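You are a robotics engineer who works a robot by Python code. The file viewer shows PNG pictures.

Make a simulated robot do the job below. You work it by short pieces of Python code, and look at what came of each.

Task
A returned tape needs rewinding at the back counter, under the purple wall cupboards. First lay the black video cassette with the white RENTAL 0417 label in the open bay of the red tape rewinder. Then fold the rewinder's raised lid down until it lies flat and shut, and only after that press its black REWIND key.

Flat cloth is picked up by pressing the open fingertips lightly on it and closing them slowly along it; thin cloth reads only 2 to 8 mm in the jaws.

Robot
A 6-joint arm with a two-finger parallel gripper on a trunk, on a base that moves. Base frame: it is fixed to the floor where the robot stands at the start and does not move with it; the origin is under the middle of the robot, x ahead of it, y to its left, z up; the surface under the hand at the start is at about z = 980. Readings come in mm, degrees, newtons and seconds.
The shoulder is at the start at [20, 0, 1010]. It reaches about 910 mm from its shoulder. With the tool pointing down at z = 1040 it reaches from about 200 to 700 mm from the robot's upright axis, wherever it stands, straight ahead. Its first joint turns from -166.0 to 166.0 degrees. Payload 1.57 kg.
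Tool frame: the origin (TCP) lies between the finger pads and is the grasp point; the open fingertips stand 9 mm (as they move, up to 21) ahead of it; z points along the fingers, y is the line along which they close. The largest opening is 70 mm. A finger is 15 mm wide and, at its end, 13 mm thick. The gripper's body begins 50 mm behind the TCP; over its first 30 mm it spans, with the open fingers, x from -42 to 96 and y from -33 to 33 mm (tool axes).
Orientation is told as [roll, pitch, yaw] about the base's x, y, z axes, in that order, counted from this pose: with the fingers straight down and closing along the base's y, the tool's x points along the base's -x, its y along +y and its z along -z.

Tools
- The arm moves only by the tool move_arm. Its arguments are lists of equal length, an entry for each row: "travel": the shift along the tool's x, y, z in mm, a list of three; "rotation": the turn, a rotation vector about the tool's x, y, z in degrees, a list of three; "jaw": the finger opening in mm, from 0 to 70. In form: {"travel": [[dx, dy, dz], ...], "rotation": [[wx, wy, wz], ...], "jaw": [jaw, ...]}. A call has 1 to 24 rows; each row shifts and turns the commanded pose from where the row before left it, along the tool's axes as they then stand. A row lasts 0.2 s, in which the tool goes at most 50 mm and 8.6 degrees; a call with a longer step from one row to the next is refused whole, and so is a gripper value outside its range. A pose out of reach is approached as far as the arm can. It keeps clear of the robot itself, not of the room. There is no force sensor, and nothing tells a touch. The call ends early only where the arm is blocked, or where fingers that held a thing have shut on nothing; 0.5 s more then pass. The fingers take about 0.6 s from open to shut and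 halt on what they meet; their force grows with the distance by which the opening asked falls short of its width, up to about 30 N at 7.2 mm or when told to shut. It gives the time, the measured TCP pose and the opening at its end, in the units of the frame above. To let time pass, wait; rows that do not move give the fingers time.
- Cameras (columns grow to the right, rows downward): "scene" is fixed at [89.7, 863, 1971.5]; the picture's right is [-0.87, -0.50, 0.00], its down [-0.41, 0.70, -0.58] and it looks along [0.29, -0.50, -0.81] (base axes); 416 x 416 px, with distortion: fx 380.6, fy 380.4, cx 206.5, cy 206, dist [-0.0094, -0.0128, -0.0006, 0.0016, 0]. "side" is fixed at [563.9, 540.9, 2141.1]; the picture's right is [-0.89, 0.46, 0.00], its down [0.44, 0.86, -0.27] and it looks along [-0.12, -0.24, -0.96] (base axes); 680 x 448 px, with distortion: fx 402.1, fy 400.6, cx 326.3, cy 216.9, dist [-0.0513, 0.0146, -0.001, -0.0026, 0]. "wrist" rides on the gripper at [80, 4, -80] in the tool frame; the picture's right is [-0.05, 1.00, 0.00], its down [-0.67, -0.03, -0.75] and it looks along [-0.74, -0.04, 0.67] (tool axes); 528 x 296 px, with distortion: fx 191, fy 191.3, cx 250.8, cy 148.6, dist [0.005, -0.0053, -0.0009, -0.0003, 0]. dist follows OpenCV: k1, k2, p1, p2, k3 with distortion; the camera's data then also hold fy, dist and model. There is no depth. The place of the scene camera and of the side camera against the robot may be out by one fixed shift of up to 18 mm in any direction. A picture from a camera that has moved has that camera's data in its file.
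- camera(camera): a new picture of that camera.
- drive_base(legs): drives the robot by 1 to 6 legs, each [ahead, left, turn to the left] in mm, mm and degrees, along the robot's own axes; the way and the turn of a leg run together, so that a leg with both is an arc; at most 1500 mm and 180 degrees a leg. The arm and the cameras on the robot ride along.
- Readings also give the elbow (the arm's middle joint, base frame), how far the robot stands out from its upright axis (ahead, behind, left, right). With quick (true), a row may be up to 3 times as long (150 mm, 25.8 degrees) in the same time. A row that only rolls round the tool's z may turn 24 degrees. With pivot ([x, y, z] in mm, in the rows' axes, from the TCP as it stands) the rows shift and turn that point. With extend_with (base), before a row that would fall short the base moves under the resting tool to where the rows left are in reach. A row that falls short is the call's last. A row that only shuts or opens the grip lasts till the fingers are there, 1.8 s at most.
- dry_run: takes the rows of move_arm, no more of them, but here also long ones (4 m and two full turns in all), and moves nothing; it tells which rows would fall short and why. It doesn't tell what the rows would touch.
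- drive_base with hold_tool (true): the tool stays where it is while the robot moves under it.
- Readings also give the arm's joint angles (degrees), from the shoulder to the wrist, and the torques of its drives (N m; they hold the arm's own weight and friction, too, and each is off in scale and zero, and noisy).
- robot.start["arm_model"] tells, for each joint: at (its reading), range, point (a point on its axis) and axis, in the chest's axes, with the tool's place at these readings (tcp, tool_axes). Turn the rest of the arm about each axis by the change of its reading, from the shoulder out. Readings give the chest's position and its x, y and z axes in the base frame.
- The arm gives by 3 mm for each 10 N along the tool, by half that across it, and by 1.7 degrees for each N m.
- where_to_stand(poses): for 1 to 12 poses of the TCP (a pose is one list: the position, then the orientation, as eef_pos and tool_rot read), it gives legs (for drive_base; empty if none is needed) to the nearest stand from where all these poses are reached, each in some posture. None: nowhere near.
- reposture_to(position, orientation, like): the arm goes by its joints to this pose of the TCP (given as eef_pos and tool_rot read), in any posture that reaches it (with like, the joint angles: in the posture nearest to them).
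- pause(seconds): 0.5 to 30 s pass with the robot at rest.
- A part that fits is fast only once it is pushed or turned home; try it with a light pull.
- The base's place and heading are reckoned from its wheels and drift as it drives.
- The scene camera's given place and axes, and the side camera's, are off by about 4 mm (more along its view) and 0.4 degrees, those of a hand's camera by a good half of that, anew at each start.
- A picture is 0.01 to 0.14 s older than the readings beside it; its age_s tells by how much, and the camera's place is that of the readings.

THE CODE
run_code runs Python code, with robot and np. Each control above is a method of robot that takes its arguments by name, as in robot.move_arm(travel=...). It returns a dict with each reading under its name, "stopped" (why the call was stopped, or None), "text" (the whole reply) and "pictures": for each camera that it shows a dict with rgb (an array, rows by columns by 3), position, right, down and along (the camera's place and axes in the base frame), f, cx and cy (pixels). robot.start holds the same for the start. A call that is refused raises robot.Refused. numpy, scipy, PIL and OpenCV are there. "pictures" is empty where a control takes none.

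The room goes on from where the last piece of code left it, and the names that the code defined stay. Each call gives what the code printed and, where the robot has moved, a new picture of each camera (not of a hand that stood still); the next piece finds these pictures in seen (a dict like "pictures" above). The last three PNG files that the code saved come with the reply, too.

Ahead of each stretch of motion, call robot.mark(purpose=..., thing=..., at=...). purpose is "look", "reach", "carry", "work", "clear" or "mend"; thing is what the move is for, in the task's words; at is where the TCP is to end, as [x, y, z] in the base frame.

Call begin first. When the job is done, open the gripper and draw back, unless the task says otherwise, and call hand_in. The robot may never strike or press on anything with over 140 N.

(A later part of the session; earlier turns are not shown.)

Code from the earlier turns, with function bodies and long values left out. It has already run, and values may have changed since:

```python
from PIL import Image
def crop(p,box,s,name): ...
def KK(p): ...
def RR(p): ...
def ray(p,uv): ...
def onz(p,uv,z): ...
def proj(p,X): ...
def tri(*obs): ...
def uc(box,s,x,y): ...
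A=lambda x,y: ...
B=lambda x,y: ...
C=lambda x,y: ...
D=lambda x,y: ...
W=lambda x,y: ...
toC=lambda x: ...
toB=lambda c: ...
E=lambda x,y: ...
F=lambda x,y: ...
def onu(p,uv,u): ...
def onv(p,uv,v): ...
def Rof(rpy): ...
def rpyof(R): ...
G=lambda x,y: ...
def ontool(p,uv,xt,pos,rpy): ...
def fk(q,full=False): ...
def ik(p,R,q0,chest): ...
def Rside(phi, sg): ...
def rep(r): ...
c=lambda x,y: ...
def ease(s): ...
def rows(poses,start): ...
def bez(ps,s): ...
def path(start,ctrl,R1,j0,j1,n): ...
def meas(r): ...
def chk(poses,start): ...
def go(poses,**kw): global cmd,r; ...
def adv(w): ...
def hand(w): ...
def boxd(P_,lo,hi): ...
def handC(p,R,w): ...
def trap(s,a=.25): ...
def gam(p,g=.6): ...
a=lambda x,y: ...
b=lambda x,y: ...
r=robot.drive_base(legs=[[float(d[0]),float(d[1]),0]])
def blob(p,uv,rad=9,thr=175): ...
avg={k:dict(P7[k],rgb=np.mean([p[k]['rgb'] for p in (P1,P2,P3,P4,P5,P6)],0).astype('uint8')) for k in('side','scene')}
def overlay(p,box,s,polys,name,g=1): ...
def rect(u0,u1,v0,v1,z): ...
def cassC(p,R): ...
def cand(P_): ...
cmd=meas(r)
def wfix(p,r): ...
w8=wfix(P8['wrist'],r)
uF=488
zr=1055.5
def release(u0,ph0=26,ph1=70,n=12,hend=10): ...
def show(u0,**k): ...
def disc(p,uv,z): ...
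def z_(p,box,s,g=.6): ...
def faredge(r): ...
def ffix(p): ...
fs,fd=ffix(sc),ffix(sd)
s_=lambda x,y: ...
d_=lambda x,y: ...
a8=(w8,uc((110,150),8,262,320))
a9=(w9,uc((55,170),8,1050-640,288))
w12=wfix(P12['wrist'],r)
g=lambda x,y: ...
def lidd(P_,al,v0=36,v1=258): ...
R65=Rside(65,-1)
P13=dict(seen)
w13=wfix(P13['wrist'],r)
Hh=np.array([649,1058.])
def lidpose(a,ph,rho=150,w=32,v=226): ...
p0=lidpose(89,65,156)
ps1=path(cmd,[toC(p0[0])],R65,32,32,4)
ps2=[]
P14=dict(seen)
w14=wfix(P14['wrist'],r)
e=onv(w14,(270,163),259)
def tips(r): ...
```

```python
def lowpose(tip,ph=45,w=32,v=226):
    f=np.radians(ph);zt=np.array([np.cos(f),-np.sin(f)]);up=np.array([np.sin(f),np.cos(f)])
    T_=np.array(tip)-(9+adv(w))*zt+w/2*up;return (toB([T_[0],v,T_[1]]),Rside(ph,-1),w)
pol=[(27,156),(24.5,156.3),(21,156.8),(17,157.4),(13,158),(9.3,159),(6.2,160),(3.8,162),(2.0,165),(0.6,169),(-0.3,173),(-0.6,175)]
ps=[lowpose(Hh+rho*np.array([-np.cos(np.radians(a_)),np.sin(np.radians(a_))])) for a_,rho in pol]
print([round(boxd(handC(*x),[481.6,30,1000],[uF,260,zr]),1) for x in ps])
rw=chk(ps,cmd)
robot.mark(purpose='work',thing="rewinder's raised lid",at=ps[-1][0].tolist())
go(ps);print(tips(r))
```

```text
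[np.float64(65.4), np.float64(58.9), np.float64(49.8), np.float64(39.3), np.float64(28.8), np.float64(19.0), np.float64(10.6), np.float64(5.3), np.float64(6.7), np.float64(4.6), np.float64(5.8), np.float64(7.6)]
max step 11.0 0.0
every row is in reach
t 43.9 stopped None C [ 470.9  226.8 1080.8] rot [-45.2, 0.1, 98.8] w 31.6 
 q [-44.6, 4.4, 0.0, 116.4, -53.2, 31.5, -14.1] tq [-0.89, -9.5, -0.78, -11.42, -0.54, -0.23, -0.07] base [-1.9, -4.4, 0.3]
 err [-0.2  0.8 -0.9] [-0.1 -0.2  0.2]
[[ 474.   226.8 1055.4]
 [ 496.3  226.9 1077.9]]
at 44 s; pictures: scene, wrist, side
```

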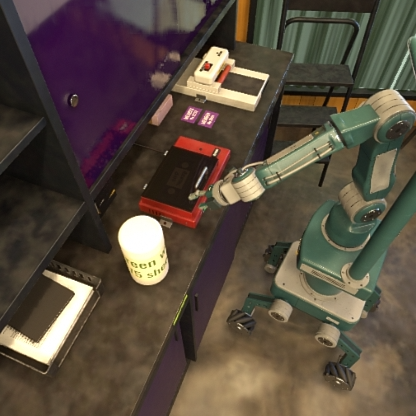

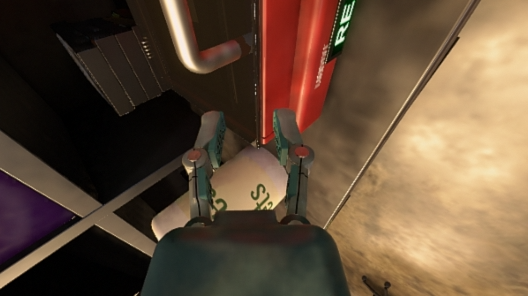

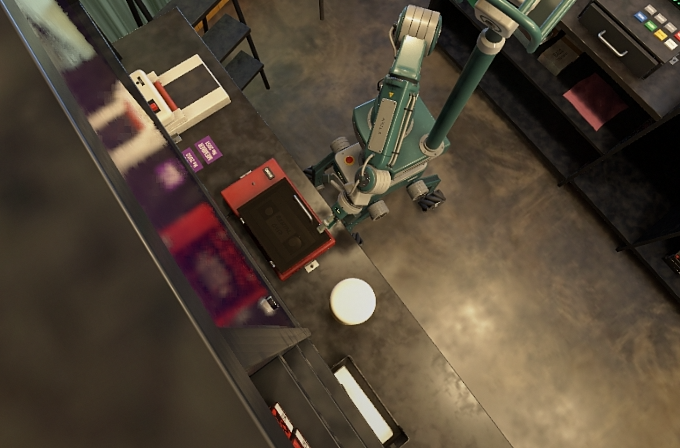

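```python
P15=dict(seen);r15=r;w15=wfix(P15['wrist'],r)
crop(gam(w15,.55),(190,0,370,170),6,'a.png')
print('lid corner',onv(w15,(259,147),259),onv(w15,(262,146),259), 'handle',onv(w15,(194,62),187))
Image.fromarray(np.hstack([z_(avg['scene'],(195,138,235,173),14,.8),z_(avg['side'],(248,155,288,190),14,.8)])).save('b.png')
```

```text
lid corner [ 482.5  259.  1058.6] [ 481.5  259.  1056.2] handle [ 502.9  187.  1084.7]
at 44 s; pictures: a.png, b.png
```

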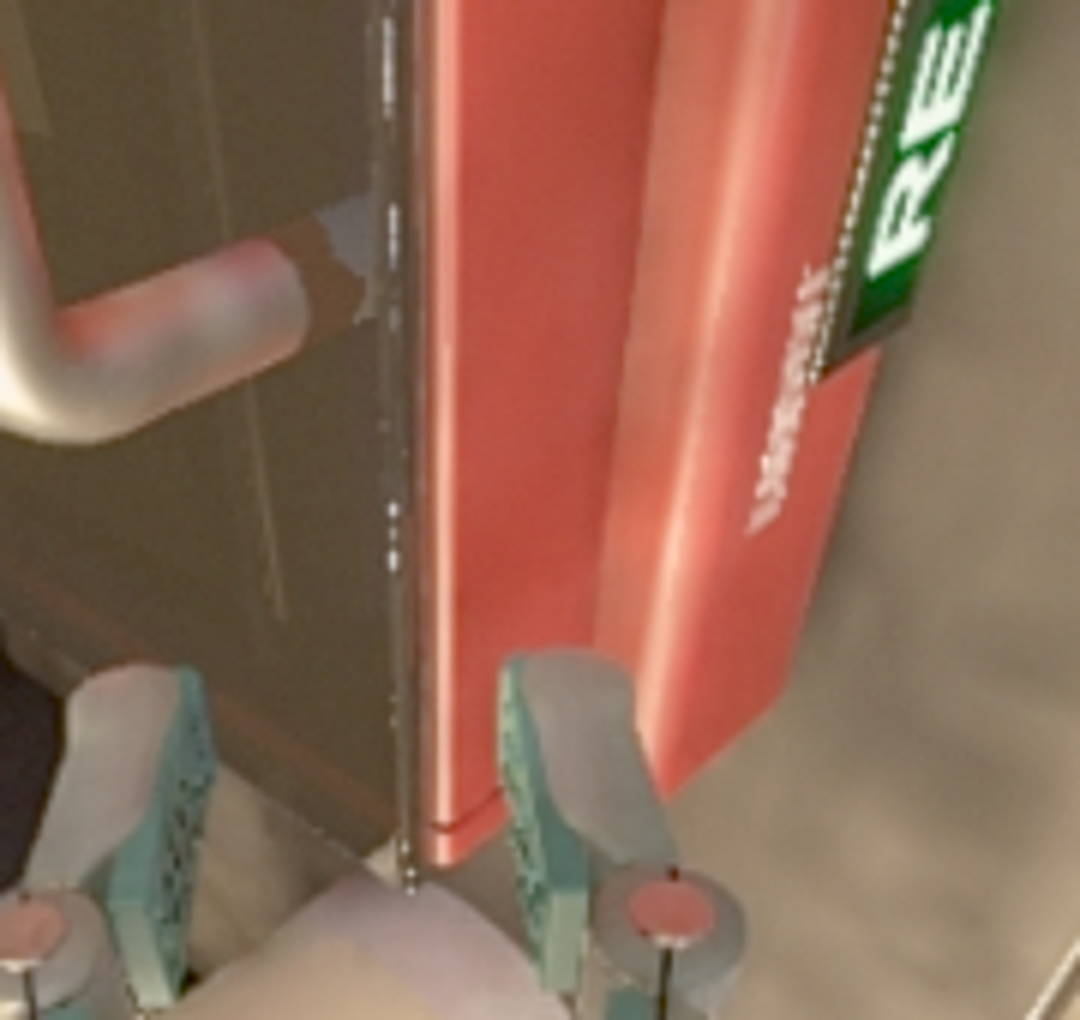

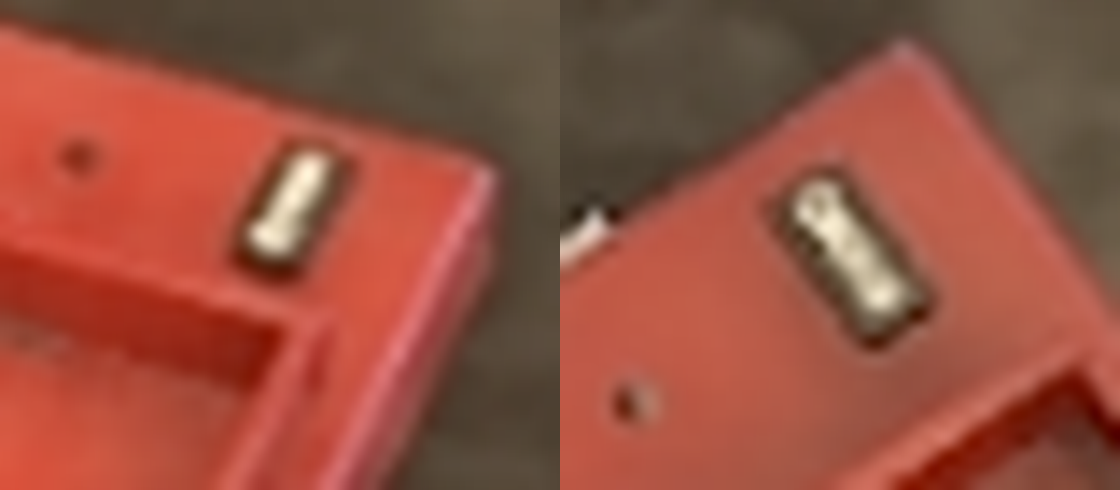

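```python
g=lambda x,y:(w15,uc((190,0),6,x,y))
for n,xy in {'lid top corner':(408,893),'lid bot corner':(420,880),'wall corner':(441,868),'lid left edge':(0,650),'lid left edge2':(225,768)}.items(): print(n,onv(*g(*xy),259))
Image.fromarray(np.hstack([z_(w15,(240,120,285,160),16,.6),z_(P15['scene'],(135,180,207,244),10,.7)])).save('a.png')
crop(gam(w15,.42),(110,0,300,170),6,'b.png')
k1=(fs,uc((195,138),14,292,203));k2=(fd,uc((248,155),14,850-560,250))
print('key',toC(tri(k1,k2)[0]))
for xy in ((768,205),(833,163),(935,305),(872,350)): print(toC(onz(fd,uc((248,155),14,xy[0]-560,xy[1]),1027)))
```

```text
lid top corner [ 482.3  259.  1060.5]
lid bot corner [ 482.8  259.  1057.7]
wall corner [ 482.2  259.  1054.1]
lid left edge [ 572.2  259.  1067.2]
lid left edge2 [ 520.2  259.  1060.8]
key [ 510.7  -16.8 1029. ]
[ 517.9  -37.5 1027. ]
[ 501.3  -37.4 1027. ]
[ 501.8    2.2 1027. ]
[ 518.3    2.9 1027. ]
at 44 s; pictures: a.png, b.png
```

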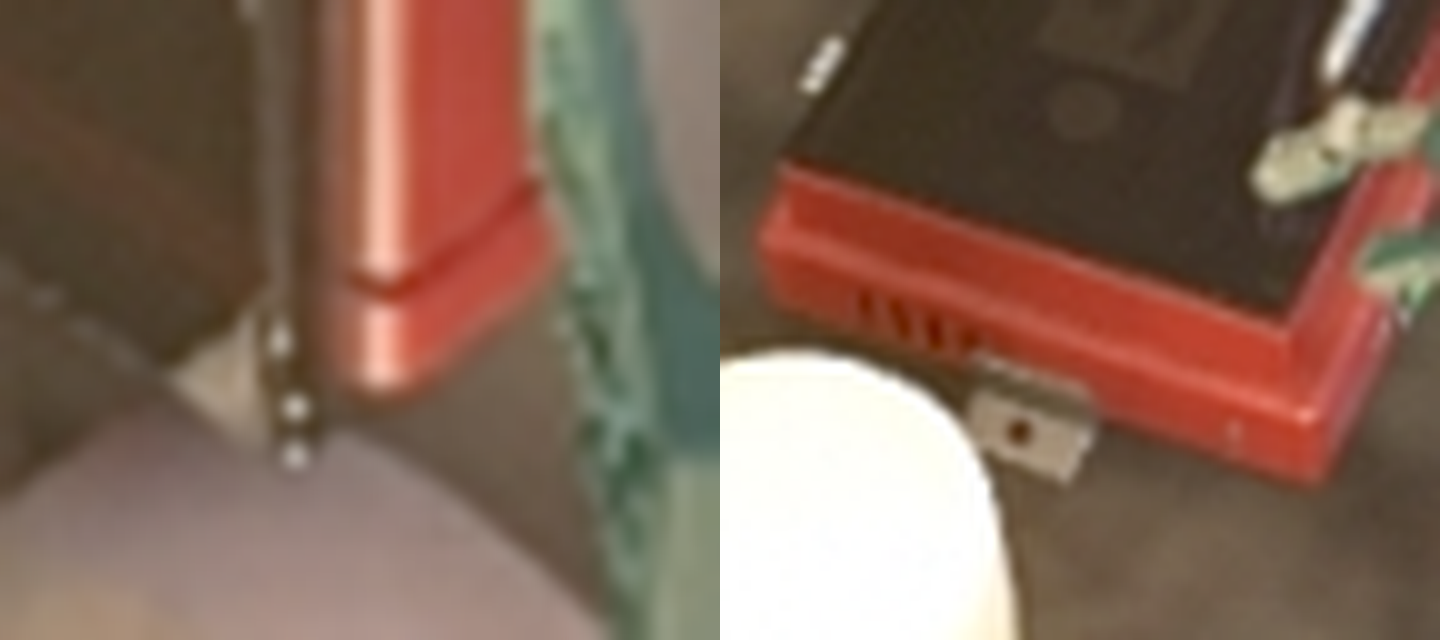

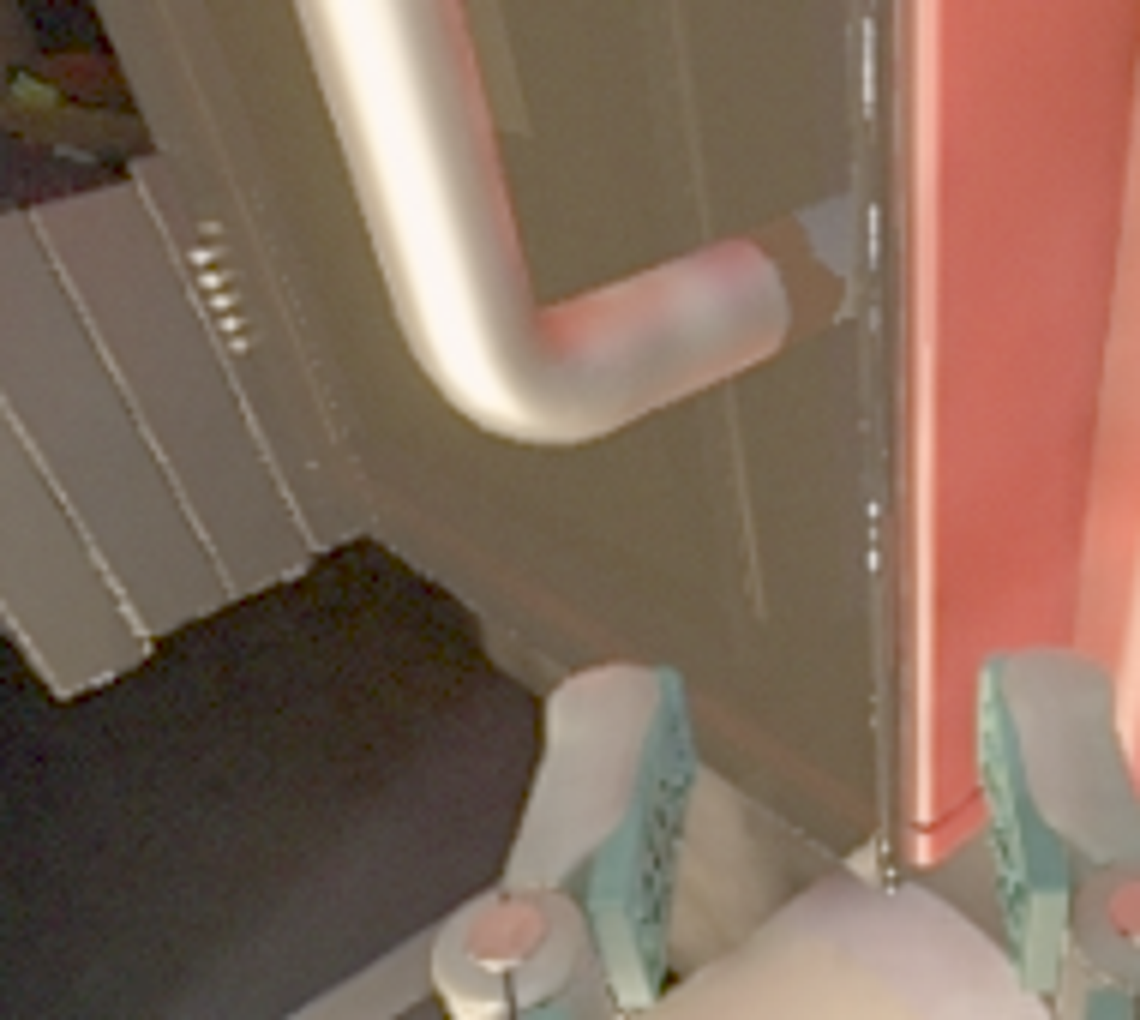

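```python
g2=lambda x,y:(w15,uc((110,0),6,x,y))
for n,xy in {'rear':(374,524),'mid':(513,634),'mid2':(700,760),'mid3':(797,831),'front':(888,895),'rim rear':(360,492),'rim mid':(560,622),'rim front':(860,812)}.items(): print(n,onv(*g2(*xy),259 if 'rim' not in n else 256))
print('hinge',onu(*g2(222,290),650))
# red strip between lid edge and rim highlight, in the scene picture
im=P15['scene']['rgb'].astype(float)
from scipy.ndimage import map_coordinates
for u_ in (635,610,580,550,520,495):
    zs=np.arange(1040,1075,.25);prof=0
    for du in np.arange(-8,9,1.):
        uv=proj(fs,toB([[u_+du,259,z] for z in zs]));prof=prof+map_coordinates(im[...,0],[uv[:,1],uv[:,0]],order=1)/17
    pg=0
    for du in np.arange(-8,9,1.):
        uv=proj(fs,toB([[u_+du,259,z] for z in zs]));pg=pg+map_coordinates(avg['scene']['rgb'][...,1].astype(float),[uv[:,1],uv[:,0]],order=1)/17
    print(u_,'lid edge z',zs[np.argmax(prof<120)],'open rim peak z',zs[np.argmax(pg[:90])])
```

```text
rear [ 624.2  259.  1058.2]
mid [ 571.8  259.  1060.8]
mid2 [ 522.1  259.  1060.2]
mid3 [ 500.   259.  1060.7]
front [ 482.1  259.  1060.8]
rim rear [ 631.9  256.  1055.8]
rim mid [ 564.3  256.  1055.3]
rim front [ 493.8  256.  1054. ]
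hinge [ 650.   221.1 1059.7]
635 lid edge z 1049.25 open rim peak z 1055.25
610 lid edge z 1040.0 open rim peak z 1056.0
580 lid edge z 1048.25 open rim peak z 1056.0
550 lid edge z 1052.5 open rim peak z 1055.25
520 lid edge z 1053.5 open rim peak z 1055.25
495 lid edge z 1053.5 open rim peak z 1055.0
at 44 s; pictures: none, as the robot has not moved
```

```python
R90=Rside(90,-1)
ps=path(cmd,[[445,226,1160],[505,-17,1200],[510.5,-17,1072]],R90,32,0,15)
ps=[(p,R,w) for (p,R,_),w in zip(ps,[32,32,32,32,26,20,14,0,0,0,0,0,0,0,0])]
ok=True
for x in ps:
    H=handC(*x);v_=lidd(H,0)+(boxd(H,[481,32,1000],[650,259,1061]),);print(toC(x[0]),x[2],np.round(v_));ok&=min(v_)>5
rw=chk(ps,cmd)
if ok:
    robot.mark(purpose='reach',thing='black REWIND key',at=toB([510.5,-17,1050]).tolist())
    go(ps)
```

```text
[ 470.2  225.9 1084.6] 32 [ 8. 26.  8.]
[ 467.9  224.3 1092.8] 32 [13. 25. 13.]
[ 465.6  218.7 1104.7] 32 [23. 20. 23.]
[ 464.6  206.2 1118.6] 32 [36. 19. 36.]
[ 465.7  185.5 1132.6] 26 [48. 27. 48.]
[ 469.4  156.9 1144.5] 20 [58. 33. 58.]
[ 475.4  122.6 1152.3] 14 [66. 38. 66.]
[ 482.8   86.4 1154.6] 0 [70. 40. 70.]
[ 490.6   52.1 1150.4] 0 [67. 54. 67.]
[ 497.7   23.5 1139.9] 0 [57. 75. 57.]
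[ 503.3    2.8 1124.5] 0 [49. 92. 47.]
[ 507.2   -9.7 1106.6] 0 [45. 94. 42.]
[ 509.3  -15.3 1089.5] 0 [45. 88. 41.]
[ 510.3  -16.9 1076.8] 0 [45. 84. 41.]
[ 510.5  -17.  1072. ] 0 [45. 82. 41.]
max step 37.1 4.5
every row is in reach
t 47.3 stopped None C [ 511.   -15.9 1071.8] rot [-0.1, 0.0, 98.7] w 0.0 
 q [-7.3, 16.7, 0.0, 92.5, -0.1, 70.5, -91.3] tq [-1.11, -13.45, -0.78, -10.99, -0.07, -0.07, 0.01] base [-1.9, -4.4, 0.3]
 err [ 0.5  1.1 -0.2] [ 0.  -0.1  0.1]
at 47 s; pictures: scene, wrist, side
```

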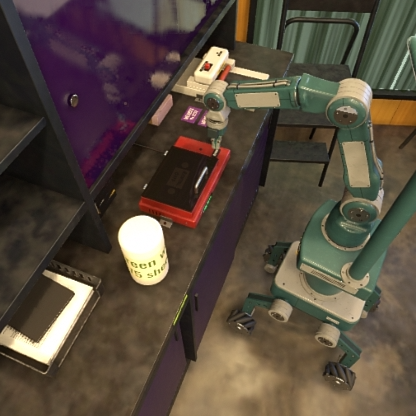

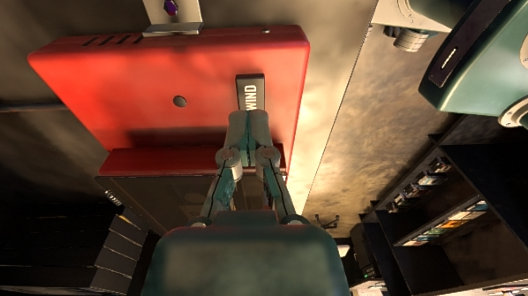

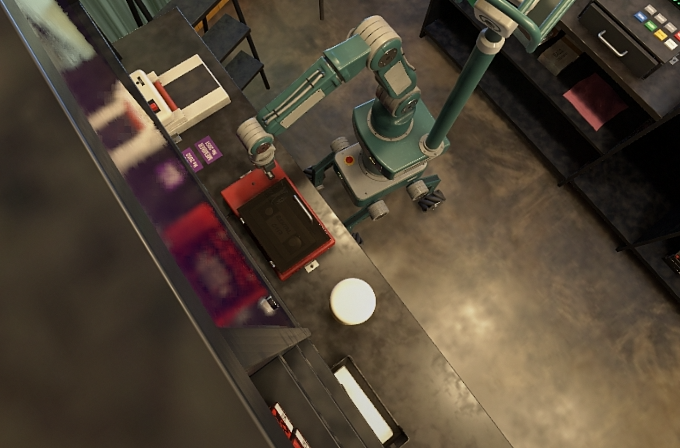

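```python
P16=dict(seen);r16=r;w16=wfix(P16['wrist'],r)
crop(gam(w16,.7),(160,50,320,190),7,'a.png')
for xy in ((236,78),(264,77),(238,109),(264,109)): print(toC(onz(w16,xy,1029)))
print(toC(onz(w16,(180,101),1024)))
print(ontool(w16,(248,111),7.5,r['eef_pos'],r['tool_rot']))
```

```text
[ 518.   -32.8 1029. ]
[ 498.9  -32.7 1029. ]
[ 519.1   -7.3 1029. ]
[ 498.9   -6.4 1029. ]
[ 564.3  -13.3 1024. ]
[ 7.5  1.  18.3]
at 47 s; pictures: a.png
```

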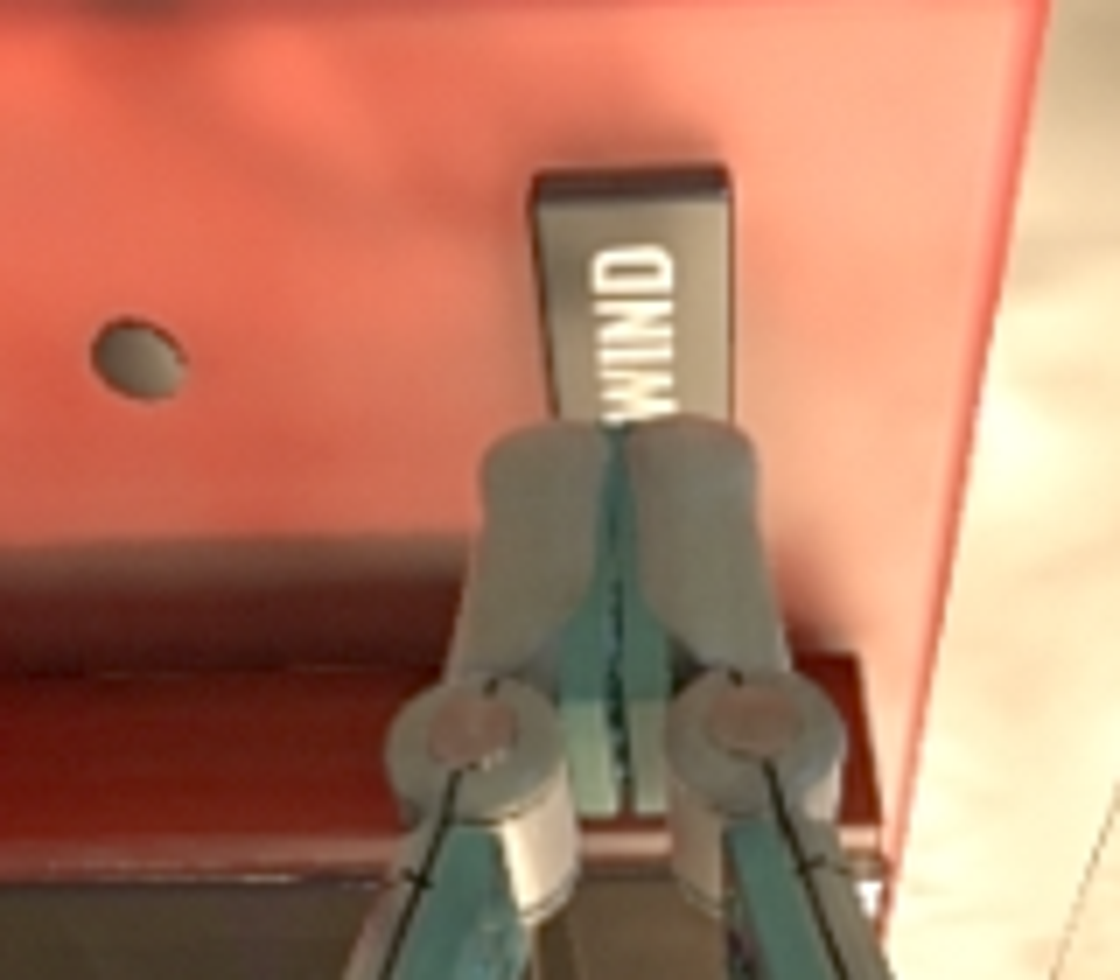

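```python
robot.mark(purpose='work',thing='black REWIND key',at=toB([509.5,-15.5,1042.5]).tolist())
go(path(cmd,[[509.5,-15.5,1050],[509.5,-15.5,1042.5]],R90,0,0,6))
```

```text
t 48.6 stopped None C [ 510.   -16.1 1048.9] rot [-0.5, 0.2, 98.9] w 0.0 
 q [-7.3, 17.6, 0.0, 95.0, -0.1, 66.9, -91.2] tq [-1.63, -6.97, -0.78, -4.7, 0.23, -0.71, 0.0] base [-1.9, -4.5, 0.3]
 err [ 0.5 -0.6  6.4] [-0.1 -0.5  0.3]
at 49 s; pictures: scene, wrist, side
```

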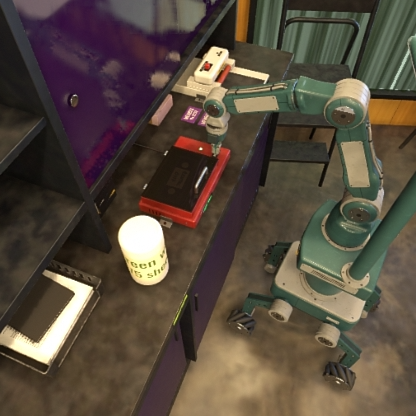

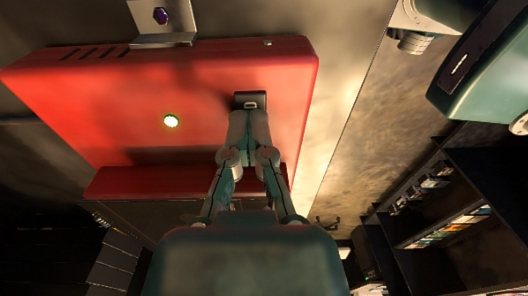

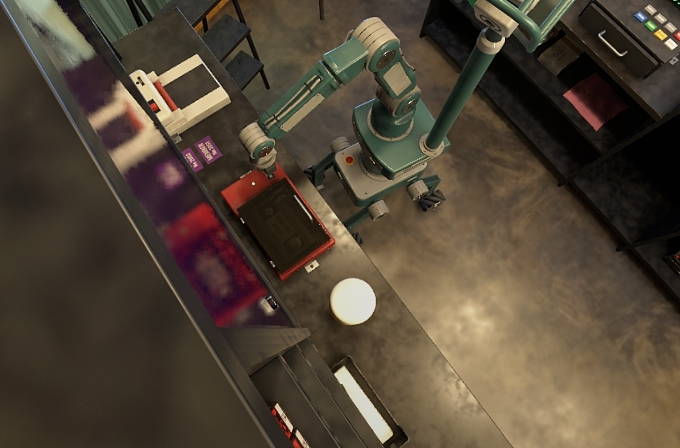

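```python
robot.mark(purpose='clear',thing='black REWIND key',at=toB([390,-15.5,1150]).tolist())
ps=path(cmd,[[509.5,-15.5,1135],[390,-15.5,1150]],R90,0,0,10)
ps=[(p,R,w) for (p,R,_),w in zip(ps,[0,0,0,0,20,38,56,70,70,70])]
go(ps)
```

```text
t 51.4 stopped None C [ 390.7  -16.6 1149. ] rot [-0.2, 0.1, 98.8] w 69.6 
 q [-6.9, -4.1, 0.0, 105.4, 0.1, 78.3, -91.8] tq [-0.83, -7.12, -0.65, -11.52, 0.05, 0.07, -0.05] base [-2.0, -4.4, 0.3]
 err [ 0.7 -1.1 -1. ] [-0.1 -0.2  0.2]
at 51 s; pictures: scene, wrist, side
```

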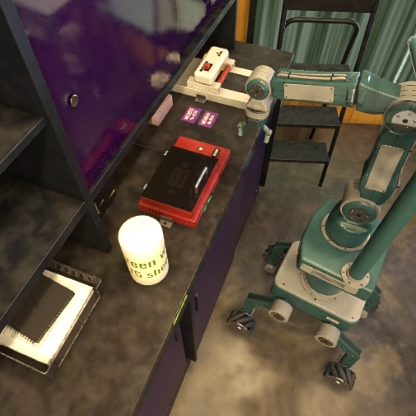

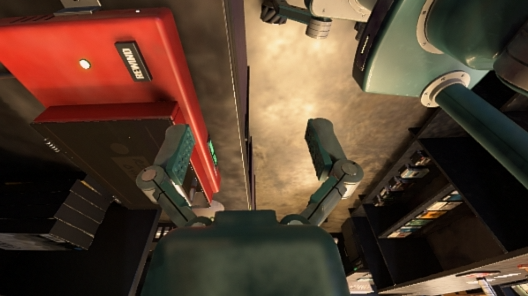

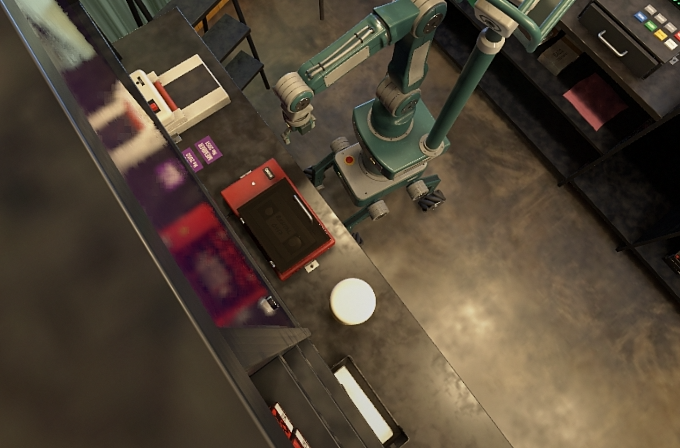

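Request:
hand_in()

```text
Handed in.
```

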